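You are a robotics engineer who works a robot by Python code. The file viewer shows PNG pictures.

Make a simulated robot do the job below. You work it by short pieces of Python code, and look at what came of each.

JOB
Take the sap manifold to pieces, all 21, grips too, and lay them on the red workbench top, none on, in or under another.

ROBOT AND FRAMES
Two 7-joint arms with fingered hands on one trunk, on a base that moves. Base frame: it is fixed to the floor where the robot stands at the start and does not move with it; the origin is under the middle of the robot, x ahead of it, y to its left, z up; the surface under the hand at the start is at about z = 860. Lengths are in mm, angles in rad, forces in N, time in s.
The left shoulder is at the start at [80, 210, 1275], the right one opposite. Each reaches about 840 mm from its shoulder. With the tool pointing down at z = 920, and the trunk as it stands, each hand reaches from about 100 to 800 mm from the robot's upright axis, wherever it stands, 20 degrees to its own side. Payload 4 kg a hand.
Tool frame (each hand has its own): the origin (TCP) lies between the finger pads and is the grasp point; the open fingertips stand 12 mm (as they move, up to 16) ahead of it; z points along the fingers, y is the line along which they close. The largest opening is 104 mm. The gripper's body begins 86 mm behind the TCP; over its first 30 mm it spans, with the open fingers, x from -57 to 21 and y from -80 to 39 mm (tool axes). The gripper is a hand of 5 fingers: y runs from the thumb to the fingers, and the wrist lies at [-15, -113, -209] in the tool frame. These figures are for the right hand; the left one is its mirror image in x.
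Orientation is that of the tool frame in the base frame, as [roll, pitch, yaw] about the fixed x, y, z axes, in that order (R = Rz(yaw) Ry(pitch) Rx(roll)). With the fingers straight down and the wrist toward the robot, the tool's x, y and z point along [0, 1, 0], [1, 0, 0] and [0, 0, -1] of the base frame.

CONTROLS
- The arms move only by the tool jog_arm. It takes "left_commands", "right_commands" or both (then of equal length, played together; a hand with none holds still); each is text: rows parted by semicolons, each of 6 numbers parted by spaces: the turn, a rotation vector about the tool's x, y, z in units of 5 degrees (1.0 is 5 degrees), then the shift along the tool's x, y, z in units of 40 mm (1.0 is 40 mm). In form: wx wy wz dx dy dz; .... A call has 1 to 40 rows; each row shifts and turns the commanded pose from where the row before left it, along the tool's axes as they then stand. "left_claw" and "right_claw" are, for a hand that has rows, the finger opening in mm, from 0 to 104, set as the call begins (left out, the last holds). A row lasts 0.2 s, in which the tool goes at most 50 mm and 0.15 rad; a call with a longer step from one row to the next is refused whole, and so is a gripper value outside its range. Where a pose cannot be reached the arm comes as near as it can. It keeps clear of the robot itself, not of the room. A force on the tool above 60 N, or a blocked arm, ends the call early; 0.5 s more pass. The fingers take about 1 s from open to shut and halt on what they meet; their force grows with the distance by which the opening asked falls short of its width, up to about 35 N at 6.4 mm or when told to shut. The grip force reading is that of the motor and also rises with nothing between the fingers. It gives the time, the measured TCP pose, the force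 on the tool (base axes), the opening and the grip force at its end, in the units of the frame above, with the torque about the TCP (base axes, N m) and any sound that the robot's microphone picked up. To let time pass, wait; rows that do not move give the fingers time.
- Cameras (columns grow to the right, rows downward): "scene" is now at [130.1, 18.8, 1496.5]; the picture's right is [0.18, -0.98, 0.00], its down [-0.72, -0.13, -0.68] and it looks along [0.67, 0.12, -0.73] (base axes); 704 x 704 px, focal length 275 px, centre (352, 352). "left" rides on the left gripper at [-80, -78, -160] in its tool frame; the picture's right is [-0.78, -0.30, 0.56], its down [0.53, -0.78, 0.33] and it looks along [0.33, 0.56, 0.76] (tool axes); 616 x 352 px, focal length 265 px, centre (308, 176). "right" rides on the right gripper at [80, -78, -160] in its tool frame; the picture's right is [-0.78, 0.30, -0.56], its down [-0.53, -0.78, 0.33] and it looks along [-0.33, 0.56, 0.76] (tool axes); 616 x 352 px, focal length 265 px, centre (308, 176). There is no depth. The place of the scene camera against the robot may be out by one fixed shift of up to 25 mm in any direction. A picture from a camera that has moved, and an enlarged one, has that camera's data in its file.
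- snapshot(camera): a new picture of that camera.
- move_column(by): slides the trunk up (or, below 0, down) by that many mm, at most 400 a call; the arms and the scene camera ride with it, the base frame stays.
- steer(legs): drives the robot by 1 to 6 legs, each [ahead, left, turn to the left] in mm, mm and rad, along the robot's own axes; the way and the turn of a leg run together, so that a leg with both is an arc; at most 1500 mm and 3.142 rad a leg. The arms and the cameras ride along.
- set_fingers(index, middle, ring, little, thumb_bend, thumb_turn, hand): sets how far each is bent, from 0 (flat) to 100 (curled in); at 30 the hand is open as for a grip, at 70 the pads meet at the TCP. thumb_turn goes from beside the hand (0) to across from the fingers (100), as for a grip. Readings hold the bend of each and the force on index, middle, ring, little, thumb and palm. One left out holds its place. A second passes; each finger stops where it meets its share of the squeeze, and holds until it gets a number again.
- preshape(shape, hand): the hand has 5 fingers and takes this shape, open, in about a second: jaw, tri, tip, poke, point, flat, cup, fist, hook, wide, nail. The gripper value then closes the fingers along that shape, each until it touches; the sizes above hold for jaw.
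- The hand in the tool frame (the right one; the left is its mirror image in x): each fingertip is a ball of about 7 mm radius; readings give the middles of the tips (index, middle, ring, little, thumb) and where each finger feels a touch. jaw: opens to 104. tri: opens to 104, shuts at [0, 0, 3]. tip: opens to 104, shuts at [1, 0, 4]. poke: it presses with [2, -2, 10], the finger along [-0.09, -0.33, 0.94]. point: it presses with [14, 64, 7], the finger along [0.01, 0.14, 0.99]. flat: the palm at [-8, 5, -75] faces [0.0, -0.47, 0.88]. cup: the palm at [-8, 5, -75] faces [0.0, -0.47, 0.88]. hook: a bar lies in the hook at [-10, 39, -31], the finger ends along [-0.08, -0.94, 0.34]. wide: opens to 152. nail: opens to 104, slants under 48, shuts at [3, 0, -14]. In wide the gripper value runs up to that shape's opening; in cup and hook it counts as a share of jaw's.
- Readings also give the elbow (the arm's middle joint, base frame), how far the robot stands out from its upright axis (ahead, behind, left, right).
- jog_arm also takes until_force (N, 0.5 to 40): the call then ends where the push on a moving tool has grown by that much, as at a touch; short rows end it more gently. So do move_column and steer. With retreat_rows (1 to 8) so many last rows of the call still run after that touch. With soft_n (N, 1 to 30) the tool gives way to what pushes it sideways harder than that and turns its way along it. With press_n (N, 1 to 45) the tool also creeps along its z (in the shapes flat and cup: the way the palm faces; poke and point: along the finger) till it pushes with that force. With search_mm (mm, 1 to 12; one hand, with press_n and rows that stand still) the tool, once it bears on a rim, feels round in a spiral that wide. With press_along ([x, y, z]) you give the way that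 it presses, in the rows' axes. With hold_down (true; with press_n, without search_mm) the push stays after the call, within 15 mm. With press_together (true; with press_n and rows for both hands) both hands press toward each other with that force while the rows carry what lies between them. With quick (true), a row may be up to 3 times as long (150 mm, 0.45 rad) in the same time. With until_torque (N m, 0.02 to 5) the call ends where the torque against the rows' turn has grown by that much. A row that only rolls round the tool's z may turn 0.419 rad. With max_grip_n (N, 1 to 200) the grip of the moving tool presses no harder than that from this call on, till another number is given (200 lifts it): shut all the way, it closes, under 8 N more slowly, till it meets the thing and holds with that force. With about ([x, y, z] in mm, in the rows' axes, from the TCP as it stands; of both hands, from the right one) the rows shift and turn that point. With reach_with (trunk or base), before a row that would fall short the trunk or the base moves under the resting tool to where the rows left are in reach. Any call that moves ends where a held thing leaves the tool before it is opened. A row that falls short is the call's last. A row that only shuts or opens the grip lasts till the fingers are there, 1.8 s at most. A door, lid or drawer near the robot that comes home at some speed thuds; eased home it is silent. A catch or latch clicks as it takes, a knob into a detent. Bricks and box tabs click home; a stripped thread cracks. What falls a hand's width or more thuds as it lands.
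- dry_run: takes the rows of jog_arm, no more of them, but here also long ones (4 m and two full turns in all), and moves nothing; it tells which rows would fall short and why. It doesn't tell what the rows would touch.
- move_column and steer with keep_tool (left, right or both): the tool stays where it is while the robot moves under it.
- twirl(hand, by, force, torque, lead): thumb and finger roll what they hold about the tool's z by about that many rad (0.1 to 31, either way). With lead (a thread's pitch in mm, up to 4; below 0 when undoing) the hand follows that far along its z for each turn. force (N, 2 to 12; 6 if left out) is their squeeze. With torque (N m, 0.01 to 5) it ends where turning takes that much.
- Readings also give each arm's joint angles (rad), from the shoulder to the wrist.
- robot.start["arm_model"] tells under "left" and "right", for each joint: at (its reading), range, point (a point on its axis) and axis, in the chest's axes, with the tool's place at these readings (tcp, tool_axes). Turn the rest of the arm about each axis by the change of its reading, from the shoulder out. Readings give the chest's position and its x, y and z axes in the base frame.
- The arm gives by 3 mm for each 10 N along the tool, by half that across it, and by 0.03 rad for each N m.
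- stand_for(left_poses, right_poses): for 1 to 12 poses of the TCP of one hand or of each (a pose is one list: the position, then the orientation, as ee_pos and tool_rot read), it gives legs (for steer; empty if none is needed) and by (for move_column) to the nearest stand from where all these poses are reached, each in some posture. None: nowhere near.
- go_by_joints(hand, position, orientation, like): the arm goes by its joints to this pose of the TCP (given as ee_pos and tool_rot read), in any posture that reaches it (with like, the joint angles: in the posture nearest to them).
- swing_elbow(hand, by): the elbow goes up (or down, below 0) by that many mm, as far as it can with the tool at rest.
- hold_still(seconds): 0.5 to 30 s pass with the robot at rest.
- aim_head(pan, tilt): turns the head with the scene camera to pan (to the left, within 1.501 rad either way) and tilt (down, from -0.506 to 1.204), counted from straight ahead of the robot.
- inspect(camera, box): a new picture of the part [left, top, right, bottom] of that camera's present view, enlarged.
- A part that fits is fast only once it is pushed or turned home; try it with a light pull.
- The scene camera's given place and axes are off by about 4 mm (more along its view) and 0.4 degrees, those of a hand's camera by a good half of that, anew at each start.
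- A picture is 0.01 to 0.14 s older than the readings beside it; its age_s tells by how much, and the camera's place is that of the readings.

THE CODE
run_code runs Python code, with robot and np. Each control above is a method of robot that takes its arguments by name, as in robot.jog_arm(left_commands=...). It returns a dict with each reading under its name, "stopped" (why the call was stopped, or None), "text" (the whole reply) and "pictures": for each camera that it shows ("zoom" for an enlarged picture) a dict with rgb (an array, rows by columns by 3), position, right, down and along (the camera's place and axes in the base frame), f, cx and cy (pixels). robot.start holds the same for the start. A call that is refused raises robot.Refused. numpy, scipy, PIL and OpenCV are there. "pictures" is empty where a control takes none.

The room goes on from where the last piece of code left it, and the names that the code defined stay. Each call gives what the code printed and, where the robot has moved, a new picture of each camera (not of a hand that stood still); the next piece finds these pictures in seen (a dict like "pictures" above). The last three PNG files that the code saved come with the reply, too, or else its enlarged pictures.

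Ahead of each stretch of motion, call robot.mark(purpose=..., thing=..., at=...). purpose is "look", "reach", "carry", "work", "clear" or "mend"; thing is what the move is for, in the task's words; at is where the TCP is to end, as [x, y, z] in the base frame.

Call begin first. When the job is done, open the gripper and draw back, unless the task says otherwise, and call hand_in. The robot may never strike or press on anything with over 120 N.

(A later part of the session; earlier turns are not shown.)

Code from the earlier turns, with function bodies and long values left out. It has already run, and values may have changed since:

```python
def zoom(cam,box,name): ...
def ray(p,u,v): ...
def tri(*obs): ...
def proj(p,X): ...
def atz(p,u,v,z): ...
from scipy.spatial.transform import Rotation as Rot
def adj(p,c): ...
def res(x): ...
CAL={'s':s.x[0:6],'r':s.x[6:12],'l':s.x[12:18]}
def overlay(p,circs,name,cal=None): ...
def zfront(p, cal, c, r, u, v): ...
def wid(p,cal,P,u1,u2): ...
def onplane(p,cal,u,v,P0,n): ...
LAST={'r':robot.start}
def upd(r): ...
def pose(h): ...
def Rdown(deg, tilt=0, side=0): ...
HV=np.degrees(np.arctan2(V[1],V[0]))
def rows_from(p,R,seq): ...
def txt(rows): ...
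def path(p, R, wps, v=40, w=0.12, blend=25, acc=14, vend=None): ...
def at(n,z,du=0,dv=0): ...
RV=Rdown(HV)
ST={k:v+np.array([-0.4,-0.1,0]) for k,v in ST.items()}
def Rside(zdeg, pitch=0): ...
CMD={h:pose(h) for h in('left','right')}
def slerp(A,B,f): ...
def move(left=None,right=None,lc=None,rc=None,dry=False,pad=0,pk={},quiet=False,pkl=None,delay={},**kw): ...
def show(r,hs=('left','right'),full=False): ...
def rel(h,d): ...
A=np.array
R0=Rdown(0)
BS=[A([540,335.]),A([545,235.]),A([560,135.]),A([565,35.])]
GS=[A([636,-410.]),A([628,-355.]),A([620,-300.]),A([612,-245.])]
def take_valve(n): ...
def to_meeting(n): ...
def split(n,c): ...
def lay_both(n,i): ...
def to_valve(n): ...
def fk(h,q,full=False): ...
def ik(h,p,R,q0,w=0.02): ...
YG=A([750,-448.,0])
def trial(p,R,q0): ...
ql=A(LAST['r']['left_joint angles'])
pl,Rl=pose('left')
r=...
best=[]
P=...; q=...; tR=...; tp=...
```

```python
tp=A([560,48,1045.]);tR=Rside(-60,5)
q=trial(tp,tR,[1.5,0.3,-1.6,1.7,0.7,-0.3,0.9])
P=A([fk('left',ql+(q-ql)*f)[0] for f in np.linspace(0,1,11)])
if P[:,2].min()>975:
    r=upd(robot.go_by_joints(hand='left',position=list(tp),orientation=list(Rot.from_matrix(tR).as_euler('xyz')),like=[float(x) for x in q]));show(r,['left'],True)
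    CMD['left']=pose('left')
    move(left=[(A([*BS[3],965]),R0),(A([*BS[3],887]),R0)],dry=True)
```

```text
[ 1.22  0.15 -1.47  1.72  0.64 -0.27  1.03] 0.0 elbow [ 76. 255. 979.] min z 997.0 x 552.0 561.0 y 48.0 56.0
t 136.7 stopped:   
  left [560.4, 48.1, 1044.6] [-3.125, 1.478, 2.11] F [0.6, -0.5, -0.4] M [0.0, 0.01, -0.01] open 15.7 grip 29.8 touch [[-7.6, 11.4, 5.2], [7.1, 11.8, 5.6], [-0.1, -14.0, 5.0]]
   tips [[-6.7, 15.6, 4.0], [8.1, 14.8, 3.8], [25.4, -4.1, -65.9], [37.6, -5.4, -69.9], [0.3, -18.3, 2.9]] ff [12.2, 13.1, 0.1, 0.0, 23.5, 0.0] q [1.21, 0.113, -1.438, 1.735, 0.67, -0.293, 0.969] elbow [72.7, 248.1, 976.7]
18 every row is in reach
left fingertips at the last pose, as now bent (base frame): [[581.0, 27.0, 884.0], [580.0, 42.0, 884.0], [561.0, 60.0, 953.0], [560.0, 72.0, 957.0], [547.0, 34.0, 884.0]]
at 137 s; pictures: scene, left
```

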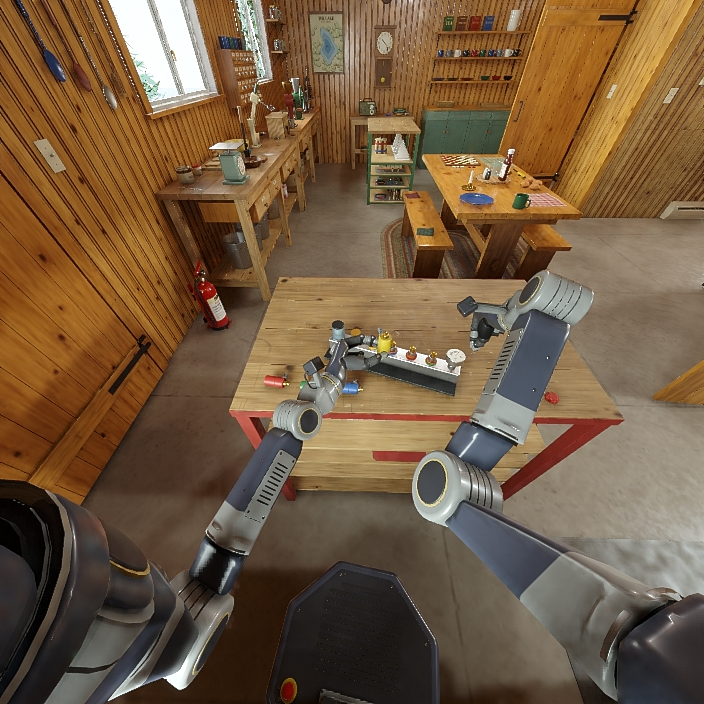

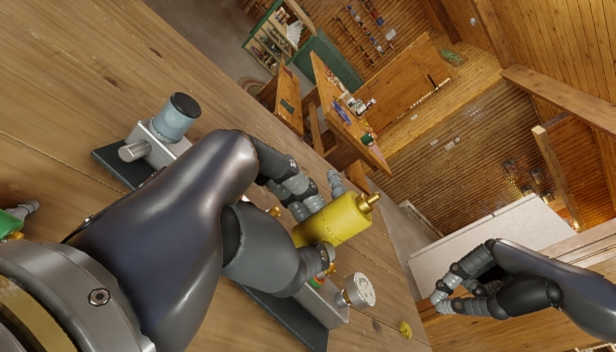

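```python
RY=Rdown(-20,5)
robot.mark(purpose='carry',thing='yellow valve body',at=[*BS[3],880])
L=[(A([*BS[3],990]),R0)];Rr=[(YG+[-3,2,1020],RY)]
d=move(left=L,right=Rr,dry=True)
if 'every row is in reach' in d['text']:
    r=move(left=L,right=Rr,rc=58)
    if not r['stopped']:
        r=upd(robot.move_column(by=-100));show(r,full=True)
        for h in CMD:CMD[h]=(CMD[h][0]+[0,0,-100],CMD[h][1])
        r=move(left=[rel('left',[0,0,-16])],pk=dict(v=4,acc=4),until_force=2)
        za=zoom('right',[220,170,360,310],'a.png');print(proj(za,YG+[0,0,873]))
```

```text
16 every row is in reach
left fingertips at the last pose, as now bent (base frame): [[581.0, 28.0, 987.0], [580.0, 43.0, 986.0], [561.0, 60.0, 1056.0], [560.0, 72.0, 1060.0], [547.0, 35.0, 987.0]]
right fingertips at the last pose, as now bent (base frame): [[753.0, -445.0, 1016.0], [738.0, -451.0, 1077.0], [730.0, -466.0, 1085.0], [724.0, -476.0, 1090.0], [745.0, -447.0, 1018.0]]
t 141.1 stopped:   
  left [566.3, 33.6, 988.5] [3.138, 0.004, 1.575] F [-0.5, 0.1, -0.3] M [0.01, 0.02, 0.02] open 15.5 grip 30.2 touch [[-9.2, 11.1, 5.1], [5.4, 12.4, 7.1], [0.0, -14.2, 3.8]]
  right [748.6, -444.3, 1019.7] [3.053, -0.003, 1.224] F [0.2, -0.2, 0.3] M [0.05, 0.01, -0.03] open 58.2 grip 0.1 touch []
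t 142.9 stopped:   
  left [564.8, 33.4, 892.0] [3.137, 0.004, 1.575] F [-0.5, 0.2, -0.5] M [-0.01, -0.02, 0.01] open 15.6 grip 30.3 touch [[-8.9, 12.0, 4.4], [7.2, 11.8, 6.6], [-0.8, -13.3, 5.5]]
   tips [[-8.7, 15.9, 3.9], [8.1, 15.7, 3.4], [25.4, -4.1, -65.9], [37.6, -5.4, -69.9], [-1.1, -17.7, 1.7]] ff [11.9, 14.6, 0.0, 0.1, 24.2, 0.0] q [0.325, 1.054, -1.272, 1.525, 0.466, -1.461, 1.021] elbow [319.7, 309.3, 1019.8]
  right [747.5, -445.1, 920.6] [3.053, -0.003, 1.224] F [-0.2, 0.0, 0.3] M [0.01, 0.04, 0.02] open 58.2 grip 0.0 touch []
   tips [[-0.5, 35.9, 4.3], [-9.2, -3.0, -46.8], [-25.0, -7.4, -54.7], [-36.5, -8.5, -61.4], [-0.2, -36.7, 2.9]] ff [0.0, 0.0, 0.1, 0.0, 0.0, 0.1] q [0.215, 1.299, 0.709, 0.464, -0.539, -0.932, -0.206] elbow [361.8, -258.8, 1080.9]
t 144.2 stopped: stopped in row 4 (left hand): the force on the tool changed by as much as w  
  left [566.6, 35.4, 885.4] [3.138, 0.004, 1.575] F [-0.3, 0.5, -0.8] M [0.02, 0.03, 0.03] open 16.0 grip 30.0 touch [[-8.2, 12.3, 4.8], [6.7, 12.2, 6.9], [-0.7, -12.8, 3.6]]
[272.58025395 172.40553798]
at 144 s; pictures: scene, right, left, a.png
```

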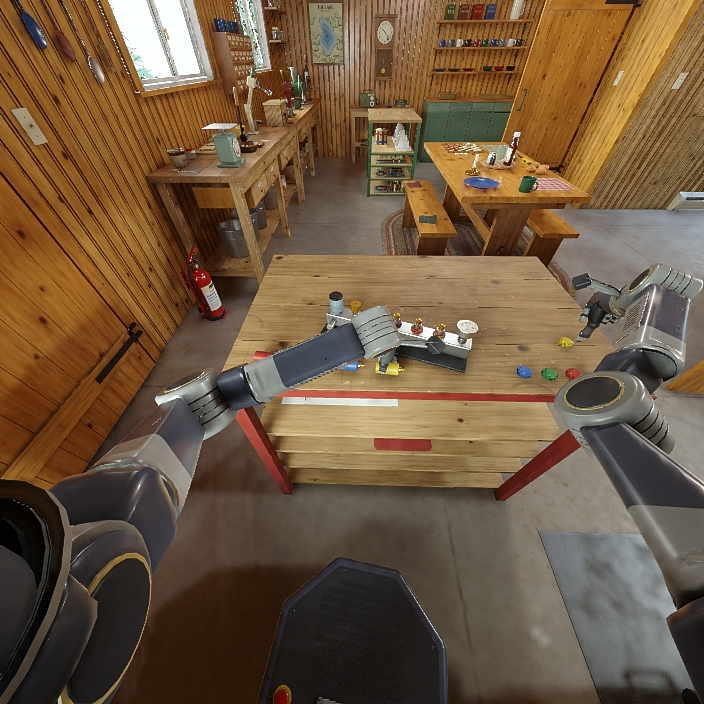

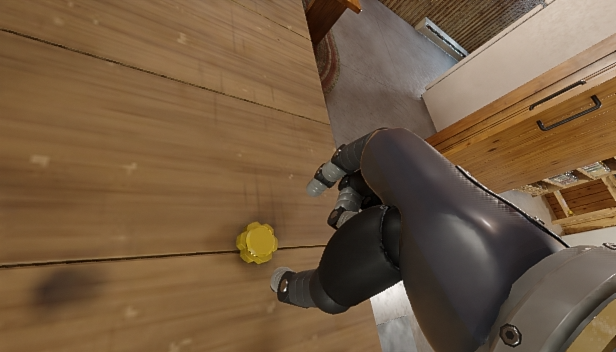

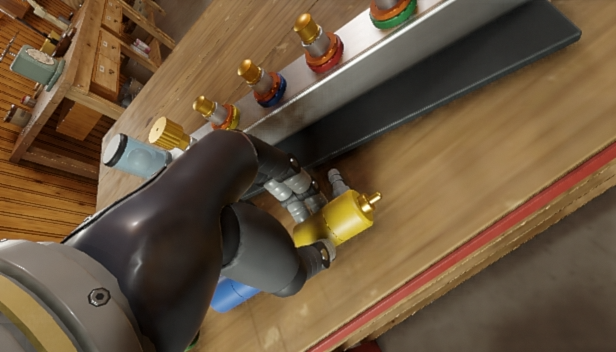

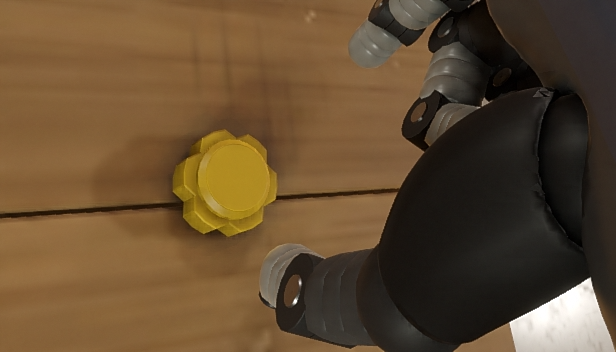

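```python
YG=atz(za,238,177,873);print(YG)
robot.mark(purpose='clear',thing='yellow valve body',at=[*BS[3],960])
r=move(left=[rel('left',[0,0,-2])],lc=54,pk=dict(v=2,acc=2),pad=3,quiet=True)
robot.mark(purpose='mend',thing='yellow grip',at=[YG[0],YG[1],873])
RY=Rdown(-20,2)
L=[rel('left',[0,0,70]),(at('vent',1010,dv=-70),RV)]
r=move(left=L,right=[(A([YG[0],YG[1],900]),RY),(A([YG[0],YG[1],873.5]),RY)],pk=dict(v=15,acc=8,blend=10),pkl=dict(v=30,blend=20))
r=move(right=[],rc=0,max_grip_n=8)
za=zoom('right',[240,170,360,290],'a.png')
```

```text
[ 746.9 -435.2  873. ]
t 148.5 stopped:   
  left [636.7, 142.1, 1009.6] [3.14, -0.002, 1.383] F [-0.2, -0.5, -0.1] M [0.01, 0.02, 0.03] open 53.7 grip 0.1 touch []
  right [745.7, -433.9, 873.0] [3.105, -0.001, 1.224] F [-0.2, 0.8, 0.7] M [0.02, 0.02, 0.03] open 58.3 grip 0.0 touch [[3.6, -41.0, 11.5]]
t 150.2 stopped:   
  right [745.8, -433.9, 873.0] [3.105, -0.001, 1.225] F [-0.8, 0.5, 0.6] M [0.05, -0.01, 0.0] open 28.9 grip 8.0 touch [[0.0, 14.2, 3.4], [-1.5, -19.4, 3.8]]
at 150 s; pictures: scene, right, left, a.png
```

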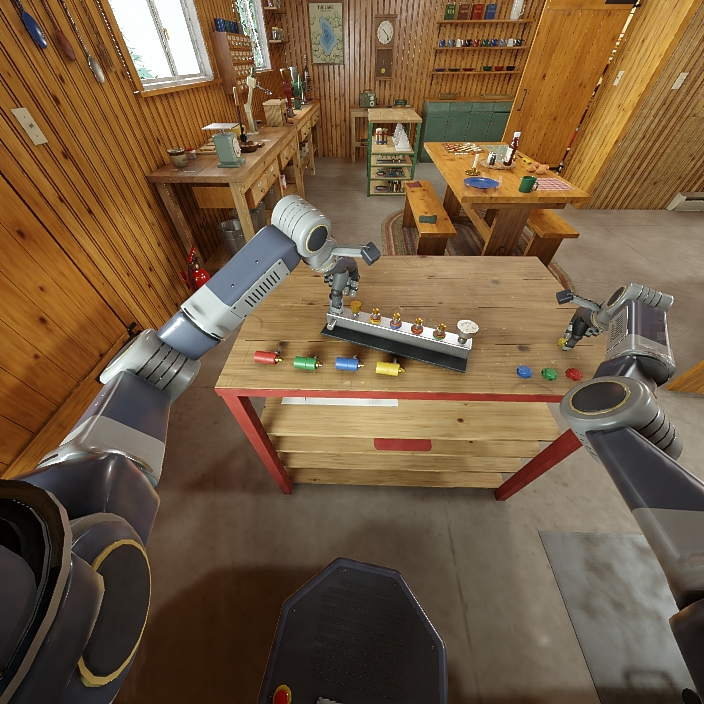

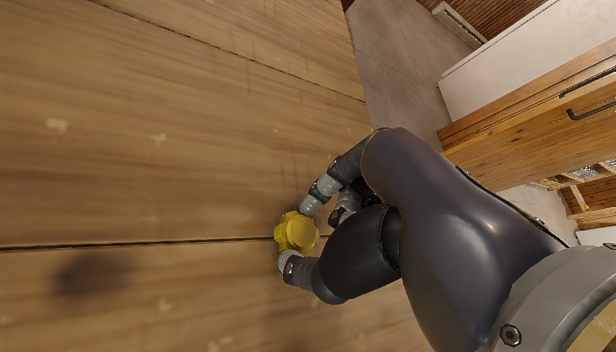

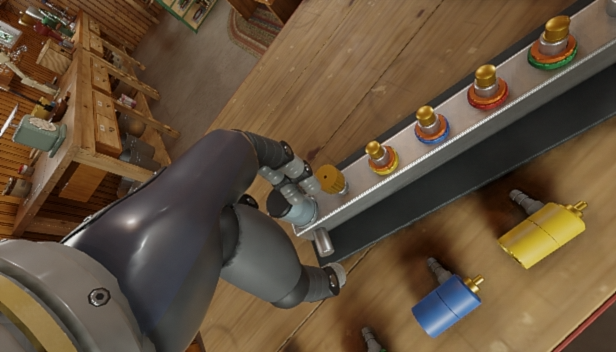

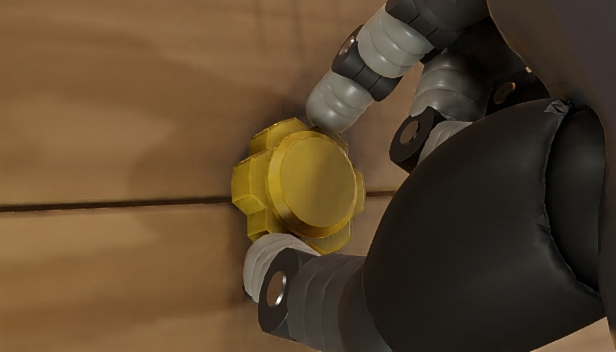

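```python
r=move(right=[rel('right',[0,0,32]),(A([*GS[3],905]),Rdown(-8)),(A([*GS[3],878]),Rdown(-8))],pk=dict(v=32,blend=14))
if not r['stopped']:
    r=move(right=[rel('right',[0,0,-10])],pk=dict(v=4,acc=4),until_force=2)
    robot.mark(purpose='clear',thing='yellow grip',at=[*GS[3],930])
    r=move(right=[],rc=50,quiet=True)
zp=zoom('left',[455,50,515,115],'a.png')
zq=zoom('scene',[405,310,450,355],'b.png')
zr_=zoom('right',[0,0,240,200],'c.png')
```

```text
t 153.4 stopped:   
  right [612.0, -246.0, 876.7] [3.14, 0.0, 1.435] F [-0.3, 0.1, 0.3] M [0.02, 0.02, -0.02] open 27.6 grip 8.0 touch [[1.8, 15.3, 5.8], [-1.2, -18.5, 2.1]]
t 154.6 stopped: stopped in row 3 (right hand): the force on the tool changed by as much as   
  right [611.4, -246.9, 873.3] [3.139, 0.0, 1.435] F [1.1, -1.2, 0.8] M [-0.03, -0.02, -0.01] open 27.1 grip 7.0 touch [[1.5, 14.4, 5.0], [-1.7, -18.9, 3.0]]
at 156 s; pictures: scene, right, a.png, b.png, c.png
```

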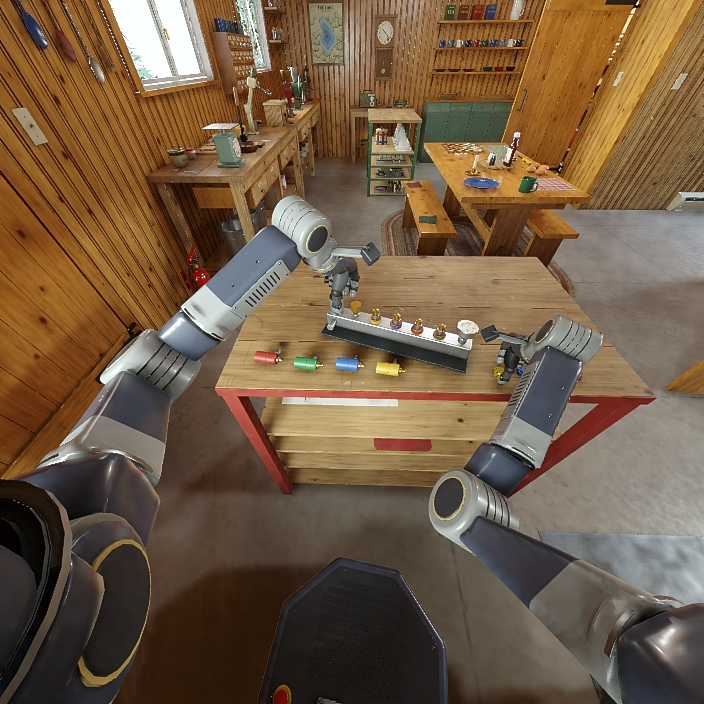

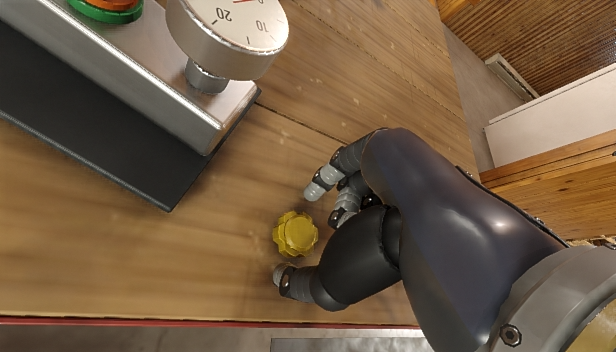

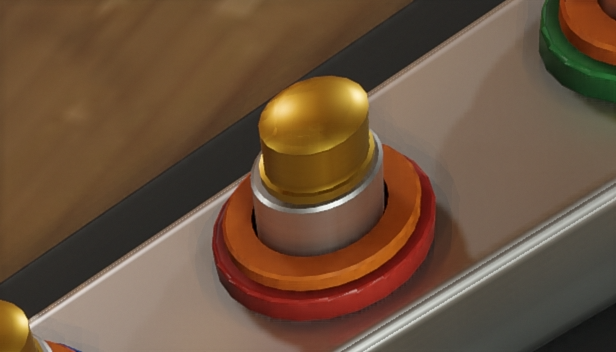

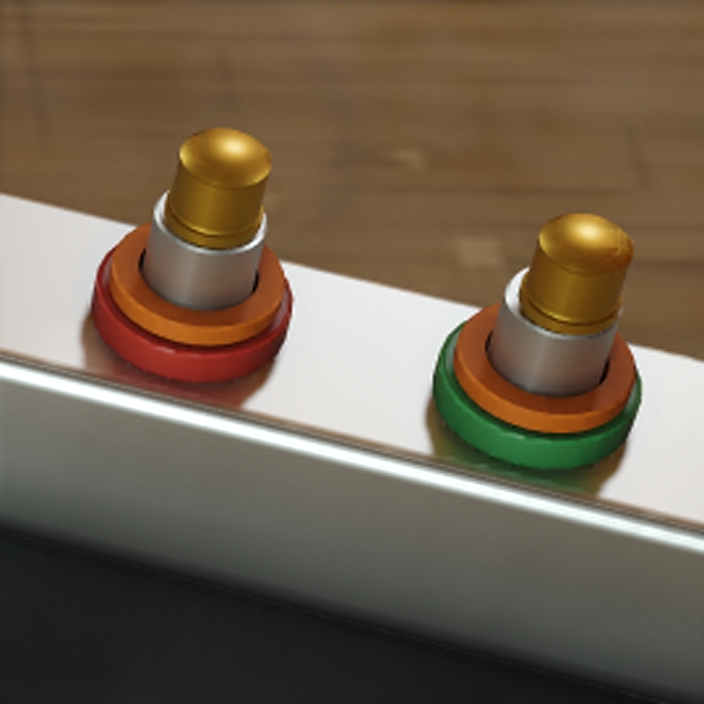

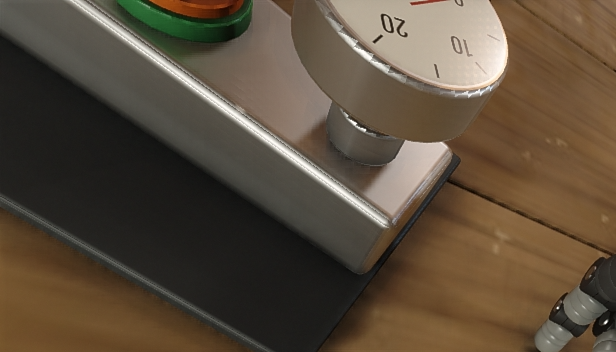

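```python
robot.mark(purpose='reach',thing='green port poppet',at=list(at('green',944.5,du=-1)))
r=move(right=[rel('right',[0,0,40]),(A([612,-230,975.]),RV),(at('green',1000,du=-20,dv=-10),RV),(at('green',992,du=-1),RV),(at('green',968,du=-1),RV)],pk=dict(blend=14))
za=zoom('right',[240,180,350,290],'a.png');print(proj(za,at('green',947)),proj(za,at('green',921)))
overlay(za,[(ST['green'],945,7.5),(ST['green'],921,14),(ST['green'],916.5,16)],'a.png')
```

```text
t 158.6 stopped:   
  right [663.6, -92.0, 969.2] [-3.141, -0.004, 1.383] F [-0.1, 0.0, 0.0] M [0.02, 0.02, -0.03] open 50.5 grip 0.0 touch []
[289.38743276 157.58530762] [241.01669681 175.02196019]
at 159 s; pictures: scene, right, a.png
```

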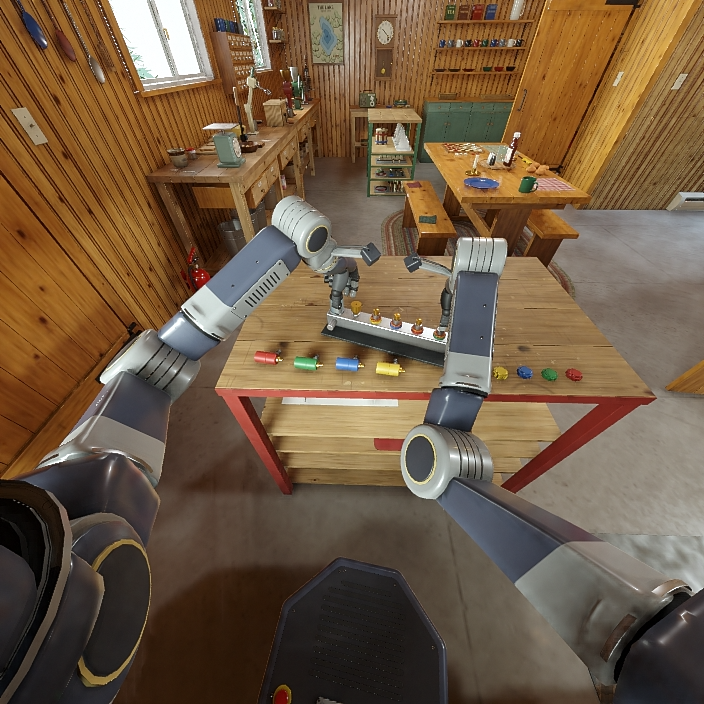

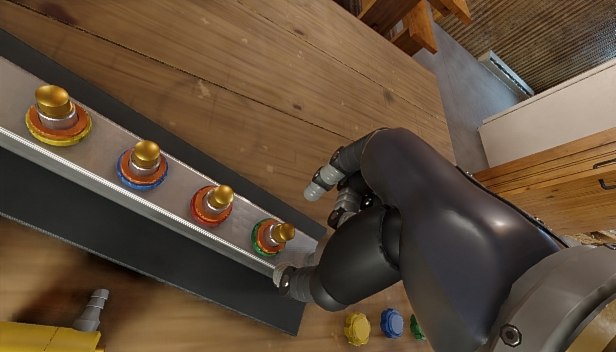

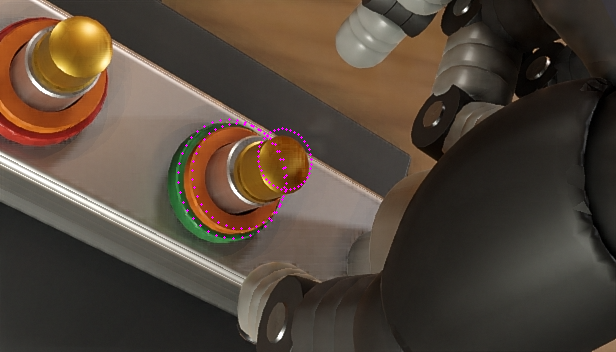

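```python
r=move(right=[(at('green',944.5,du=-1,dv=-0.7),RV)],rc=28,pk=dict(v=14,acc=8),quiet=True)
r=move(right=[],rc=0,max_grip_n=8)
robot.mark(purpose='carry',thing='green port poppet',at=list(at('green',985)))
r=move(right=[rel('right',[0,0,40])],pk=dict(v=5,acc=4),until_force=6)
za=zoom('right',[240,180,350,290],'a.png')
zb=zoom('left',[490,0,616,100],'b.png')
zq=zoom('scene',[415,295,470,350],'c.png')
```

```text
t 161.3 stopped:   
  right [664.6, -93.1, 944.3] [3.14, -0.004, 1.385] F [3.1, -0.4, -0.1] M [0.01, -0.05, 0.02] open 9.4 grip 8.0 touch [[-0.2, 8.2, 5.1], [0.5, -7.1, 1.8]]
t 163.5 stopped:   
  right [662.9, -91.6, 984.9] [-3.141, -0.004, 1.385] F [0.1, -0.2, 0.9] M [-0.02, -0.01, 0.0] open 9.3 grip 7.8 touch [[0.1, 7.5, 4.1], [0.0, -7.8, 3.4]]
at 164 s; pictures: scene, right, a.png, b.png, c.png
```

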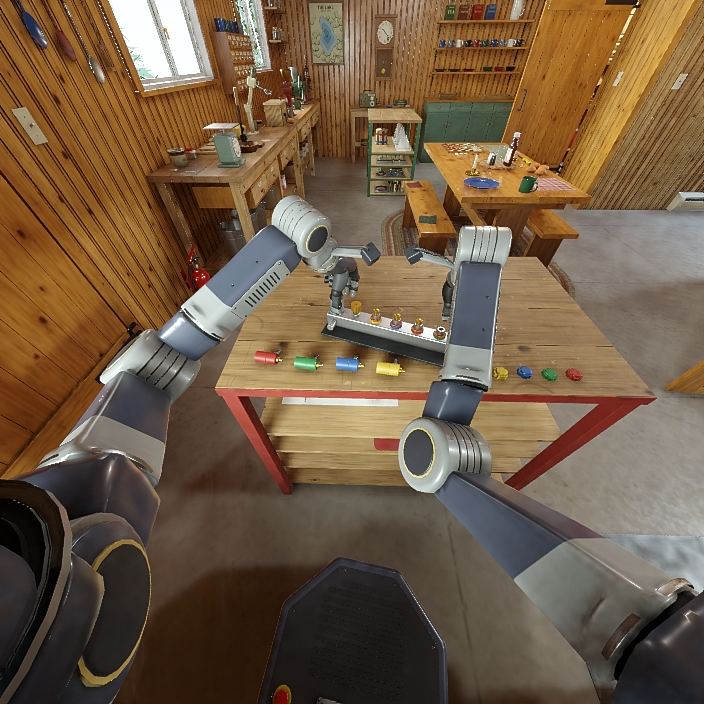

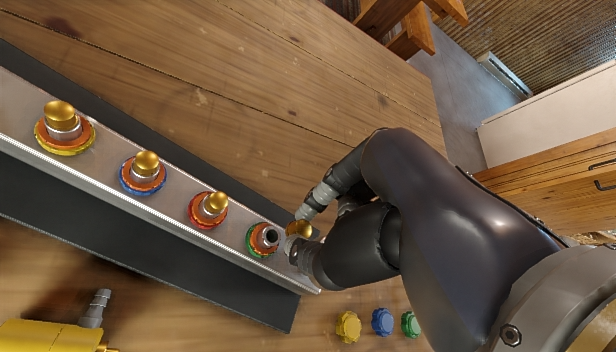

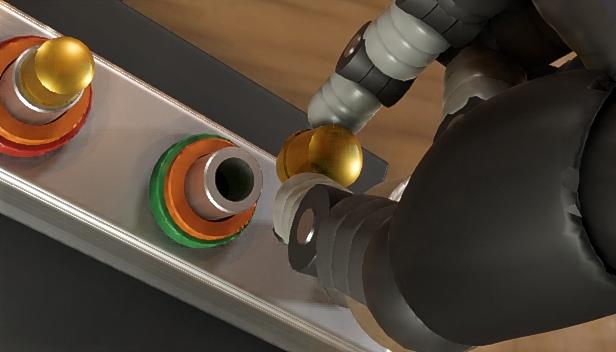

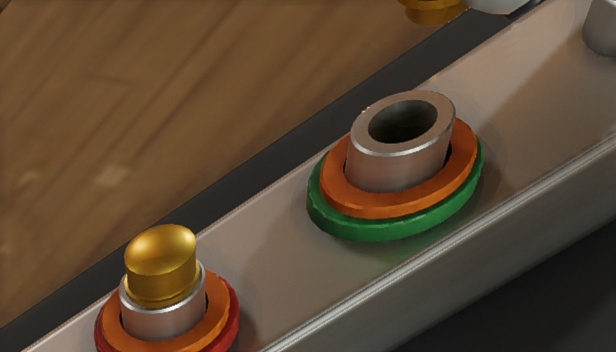

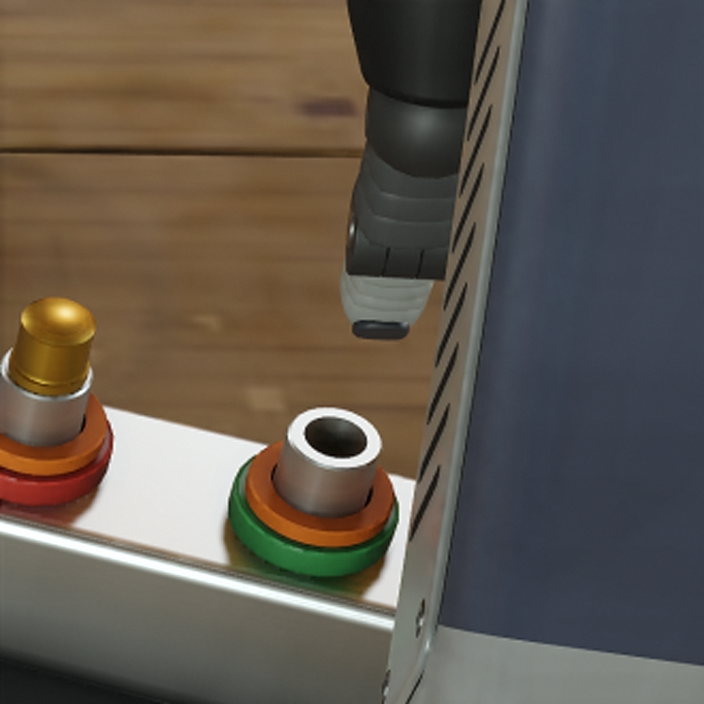

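```python
PS={'green':A([700,-400.]),'red':A([695,-345.])}
def lay_poppet(n):
    s=PS[n];Rp=Rdown(-10)
    robot.mark(purpose='carry',thing=n+' port poppet',at=[*s,877])
    r=move(right=[(at('gauge',995,du=-35),RV),(A([*s,930]),Rp),(A([*s,883]),Rp)],pk=dict(blend=14))
    if r['stopped']:return r
    r=move(right=[rel('right',[0,0,-12])],pk=dict(v=2.5,acc=3),until_force=1.5)
    zoom('right',[240,180,350,290],'b.png')
    robot.mark(purpose='clear',thing=n+' port poppet',at=[*s,930])
    r=move(right=[],rc=32,quiet=True)
    return r
r=lay_poppet('green')
robot.mark(purpose='reach',thing='red port poppet',at=list(at('red',944.5)))
r=move(right=[rel('right',[0,0,50]),(at('gauge',995,du=-35),RV),(at('red',995),RV),(at('red',968),RV)],pk=dict(blend=14))
za=zoom('right',[240,180,350,290],'a.png')
overlay(za,[(ST['red'],945,7.5),(ST['red'],921,14),(ST['red'],916.5,16)],'a.png')
zq=zoom('scene',[490,320,580,400],'c.png')
```

```text
t 166.9 stopped:   
  right [700.4, -401.4, 882.2] [3.14, -0.002, 1.396] F [0.3, -0.5, 1.1] M [0.0, 0.01, 0.05] open 10.0 grip 7.9 touch [[0.0, 6.5, 4.4], [1.4, -7.1, 3.1]]
t 168.0 stopped: stopped in row 3 (right hand): the force on the tool changed by as much as   
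  right [699.8, -400.6, 879.6] [3.14, -0.001, 1.396] F [-0.1, -0.2, -0.4] M [-0.04, -0.01, 0.0] open 9.8 grip 8.7 touch [[-0.2, 7.3, 3.8], [1.2, -7.8, 3.8]]
t 173.6 stopped:   
  right [673.7, -36.8, 968.6] [-3.14, 0.006, 1.386] F [-1.0, -0.3, -0.5] M [0.02, 0.02, 0.05] open 32.3 grip 0.1 touch []
at 174 s; pictures: scene, right, b.png, a.png, c.png
```

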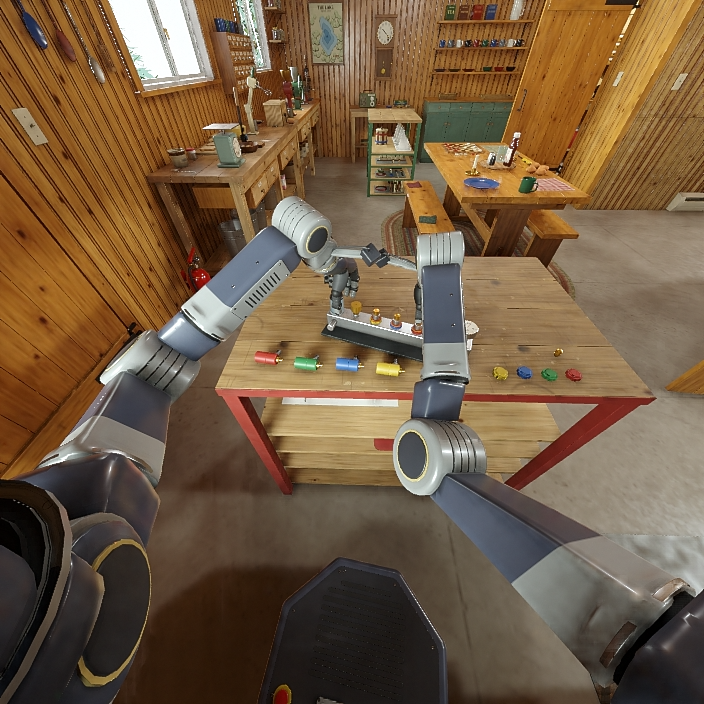

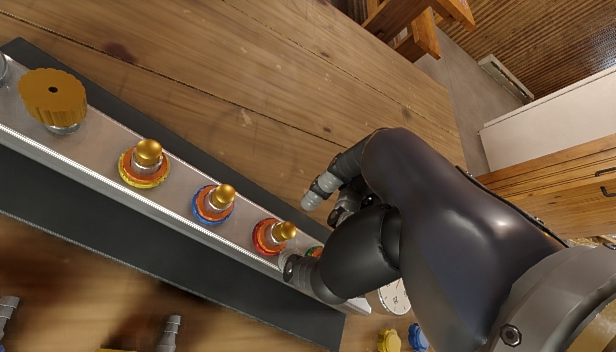

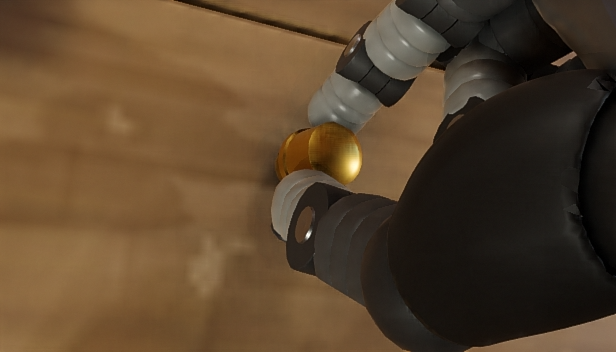

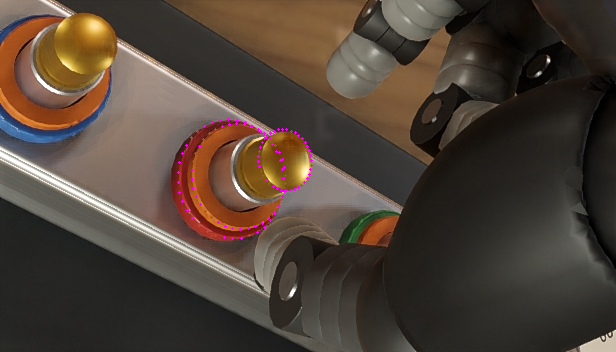

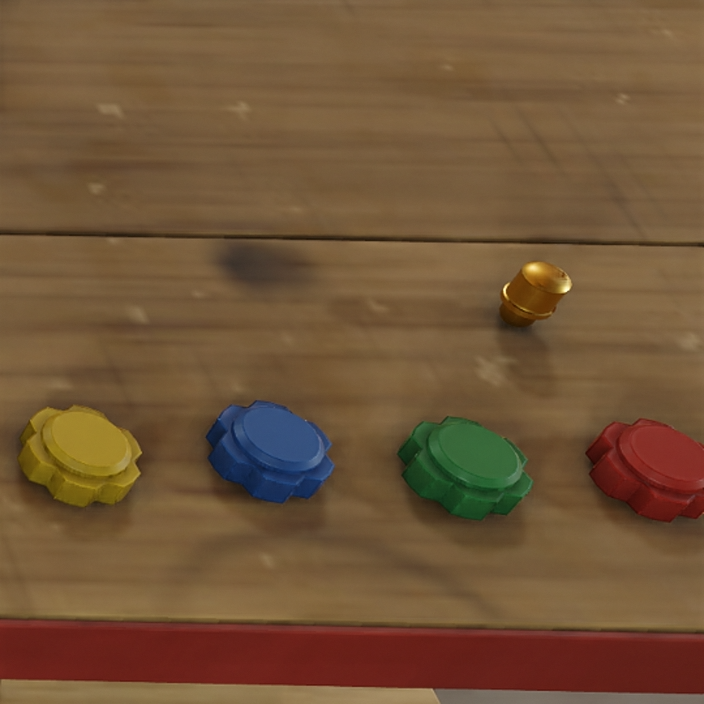

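```python
r=move(right=[(at('red',944.5,dv=-0.5),RV)],left=[(at('jar',1010,dv=-60),RV)],pk=dict(v=14,acc=8),pkl=dict(v=25),quiet=True)
r=move(right=[],rc=0,max_grip_n=8)
robot.mark(purpose='carry',thing='red port poppet',at=[*PS['red'],879])
def lay_poppet(n,h='right'):
    s=PS[n];Rp=Rdown(-10 if h=='right' else 0)
    robot.mark(purpose='carry',thing=n+' port poppet',at=[*s,879])
    via=at('gauge',995,du=-35) if h=='right' else at('jar',995,du=35)
    r=move(**{h:[rel(h,[0,0,12])]},pk=dict(v=5,acc=4),until_force=6,quiet=True)
    if r['stopped']:return r
    r=move(**{h:[rel(h,[0,0,38]),(via,RV),(A([*s,935]),Rp),(A([*s,884]),Rp)]},pk=dict(blend=14))
    if r['stopped']:return r
    r=move(**{h:[rel(h,[0,0,-12])]},pk=dict(v=2.5,acc=3),until_force=1.5)
    robot.mark(purpose='clear',thing=n+' port poppet',at=[*s,930])
    r=move(**{h:[],h[0]+'c':32},quiet=True)
    return r
if 6<r['right_opening']<14:r=lay_poppet('red')
zoom('right',[240,180,350,290],'b.png')
zj=zoom('scene',[318,280,378,340],'a.png')
```

```text
t 177.3 stopped:   
  right [674.5, -35.3, 944.1] [3.141, 0.006, 1.386] F [2.7, 0.9, 0.7] M [-0.01, -0.02, 0.02] open 10.7 grip 7.8 touch [[0.2, 7.6, 5.3], [-0.8, -5.7, 2.2]]
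t 182.0 stopped:   
  right [695.2, -343.9, 884.0] [3.142, 0.002, 1.397] F [0.3, -0.4, 0.4] M [0.01, -0.03, 0.04] open 10.4 grip 8.1 touch [[-0.5, 7.8, 3.8], [0.4, -7.1, 3.4]]
t 183.3 stopped: stopped in row 4 (right hand): the force on the tool changed by as much as   
  right [696.0, -345.5, 878.9] [3.142, 0.002, 1.397] F [0.5, -0.3, 0.0] M [0.03, 0.03, 0.02] open 10.4 grip 7.4 touch [[0.0, 8.3, 4.0], [-0.3, -7.0, 2.8]]
at 185 s; pictures: scene, right, left, b.png, a.png
```

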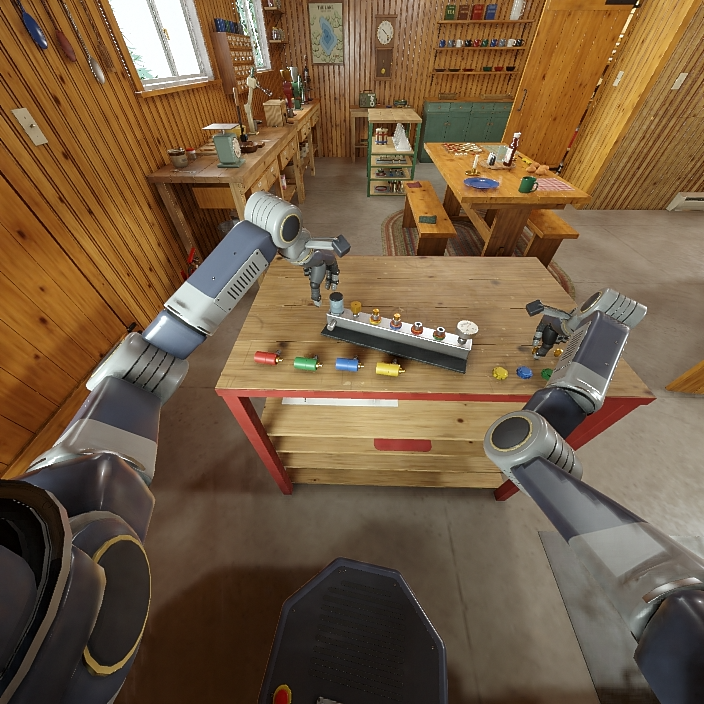

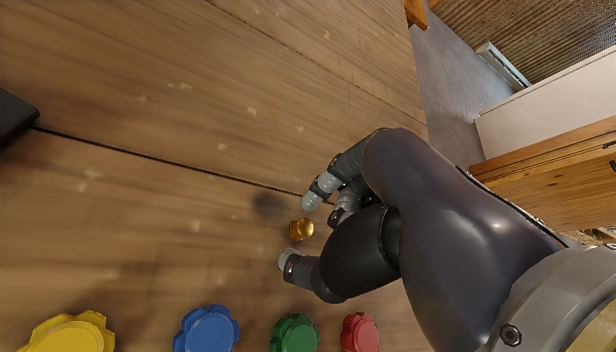

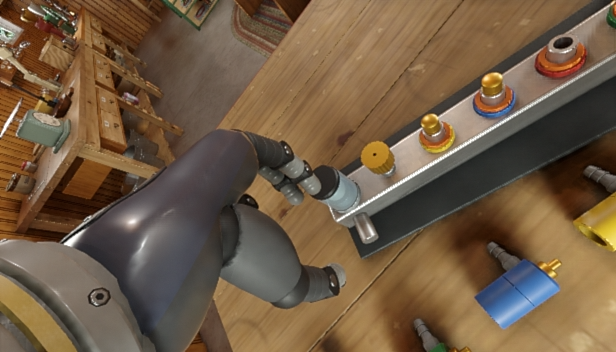

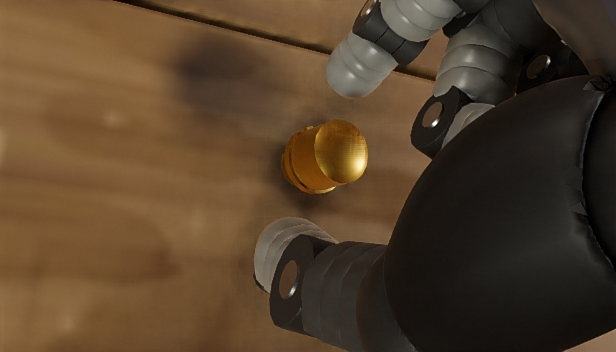

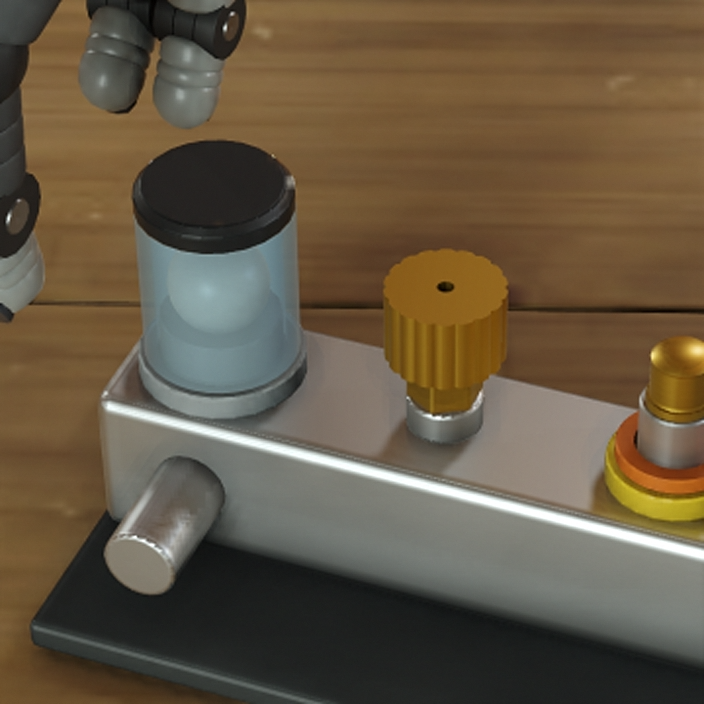

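```python
GC=A([654.3,-147.6,948.5]);RG=Rdown(HV-10)
robot.mark(purpose='reach',thing='vacuum gauge',at=list(GC))
r=move(right=[rel('right',[0,0,45]),(GC+[5,-70,45],RG),(GC+[0,0,45],RG),(GC+[0,0,22],RG)],rc=62,pk=dict(blend=14))
za=zoom('right',[230,170,360,300],'a.png')
overlay(za,[(GC,957,23)],'a.png')
```

```text
t 187.4 stopped:   
  right [653.2, -146.2, 971.2] [-3.139, 0.003, 1.214] F [0.8, -0.6, 0.3] M [-0.03, 0.03, -0.02] open 60.7 grip 0.0 touch []
at 187 s; pictures: scene, right, a.png
```

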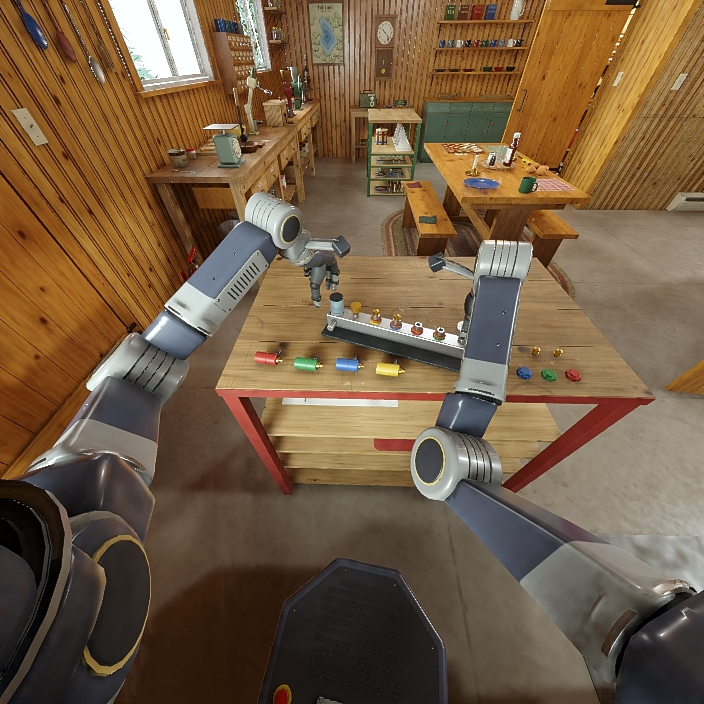

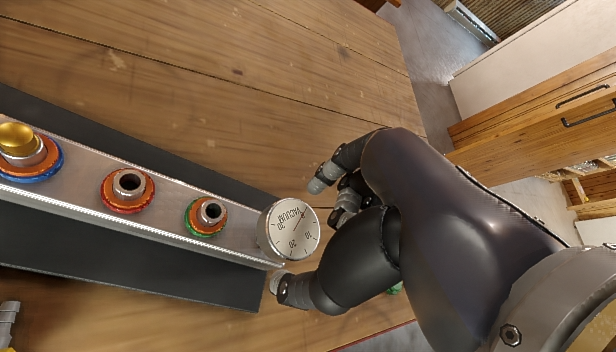

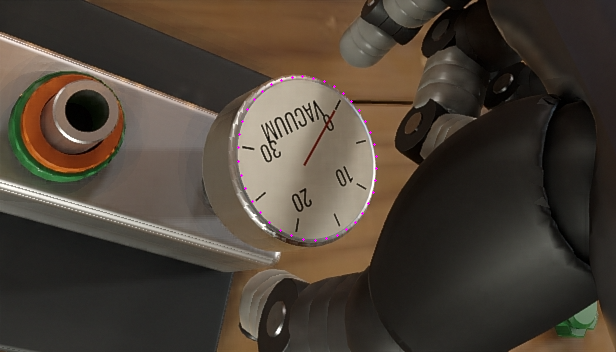

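```python
GC=A([654.3,-147.0,949.])
r=move(right=[(GC,RG)],pk=dict(v=14,acc=8),max_grip_n=20)
robot.mark(purpose='work',thing='vacuum gauge',at=list(GC+[0,0,6]))
r=upd(robot.twirl(hand='right',by=-3.14,force=8,lead=-2));show(r,['right'],True)
za=zoom('right',[230,170,360,300],'a.png')
zq=zoom('scene',[435,295,500,360],'c.png')
```

```text
t 188.5 stopped:   
  right [654.6, -147.1, 949.4] [-3.139, 0.003, 1.214] F [-0.2, -0.3, 0.1] M [-0.01, 0.01, 0.04] open 60.7 grip 0.0 touch []
t 207.9 stopped:   
  right [655.3, -146.6, 951.4] [-3.139, -0.001, 2.261] F [-0.6, 0.1, 0.6] M [0.0, 0.0, -0.03] open 55.5 grip 0.1 touch []
   tips [[-0.5, 34.0, 4.1], [-9.3, -4.0, -47.6], [-24.3, -6.7, -55.4], [-36.7, -8.3, -61.9], [0.4, -36.1, 2.9]] ff [0.0, 0.0, 0.0, 0.0, 0.0, 0.1] q [-0.202, 1.058, 0.49, 1.073, 0.044, -1.616, -0.834] elbow [325.9, -151.2, 1013.7]
   fingers rolled : -3.142
   strokes : 3
at 208 s; pictures: scene, right, a.png, c.png
```

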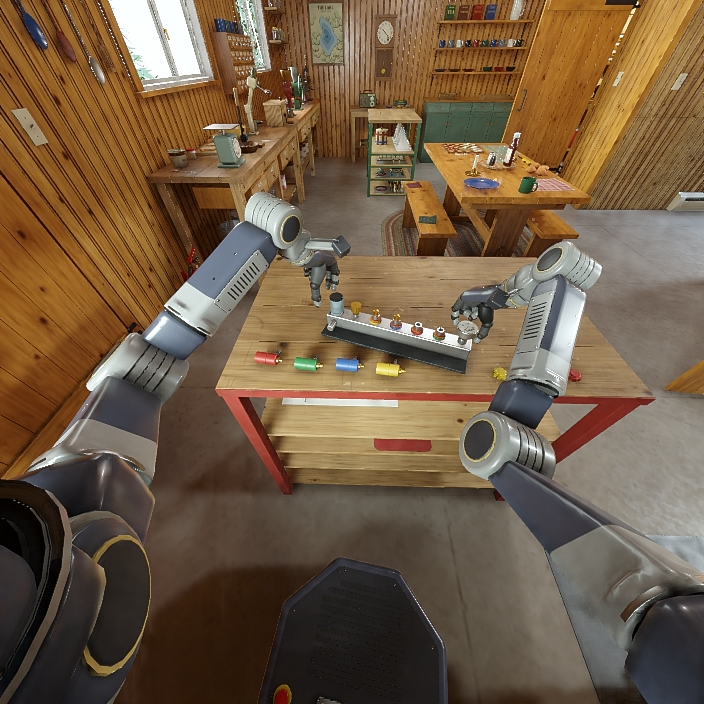

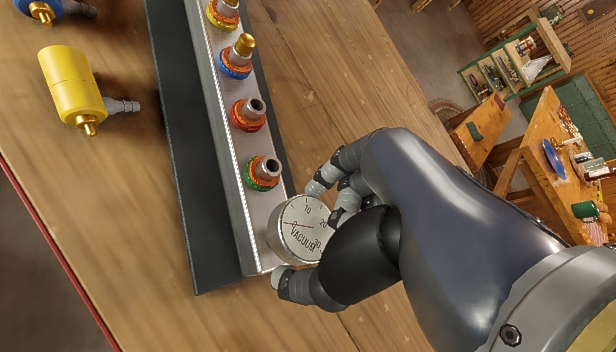

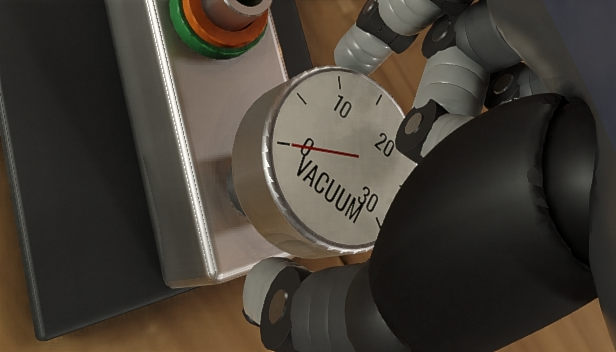

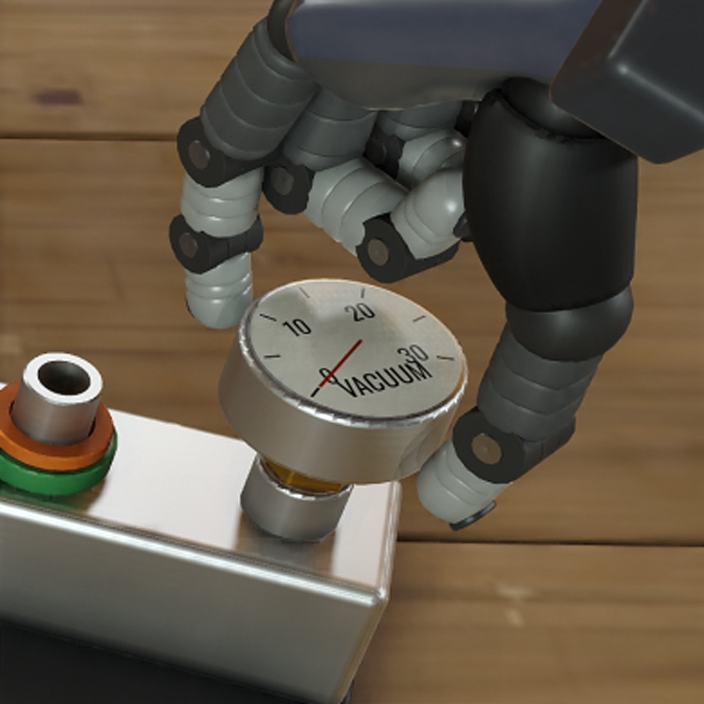

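```python
def zaxis(p,cal,c,u,v):
    o,d=ray(adj(p,cal) if cal is not None else p,u,v);t=((A(c)[:2]-o[:2])@d[:2])/(d[:2]@d[:2]);X=o+t*d;return X.round(1)
print(zaxis(zq,CAL['s'],GC,357,344),zaxis(za,None,GC,354,155))
def heading(h):
    R=CMD[h][1];return np.degrees(np.arctan2(R[1,1],R[0,1]))
def rollrows(a0,a1,step=17):
    n=int(np.ceil(abs(a1-a0)/step))+1;w=np.ones(n);w[0]=w[-1]=0.5;w*=(a1-a0)/w.sum()
    return [A([0,0,-x/5,0,0,0]) for x in w]
CMD['right']=pose('right');print(heading('right'))
for a0,a1 in((-75,75),(-90,85)):
    rows=rollrows(heading('right'),a0)+rollrows(a0,a1)
    print(len(rows),robot.dry_run(right_commands=txt(rows))['text'][:400])
```

```text
[ 654.6 -146.1  960.2] [ 653.9 -149.7  962.5]
39.54590602749565
18 every row is in reach
right fingertips at the last pose, as now bent (base frame): [[664.0, -115.0, 947.0], [663.0, -154.0, 999.0], [678.0, -161.0, 1006.0], [689.0, -165.0, 1013.0], [646.0, -182.0, 948.0]]
21 every row is in reach
right fingertips at the last pose, as now bent (base frame): [[659.0, -114.0, 947.0], [664.0, -152.0, 999.0], [680.0, -157.0, 1006.0], [692.0, -159.0, 1013.0], [653.0, -183.0, 948.0]]
at 208 s; pictures: scene
```

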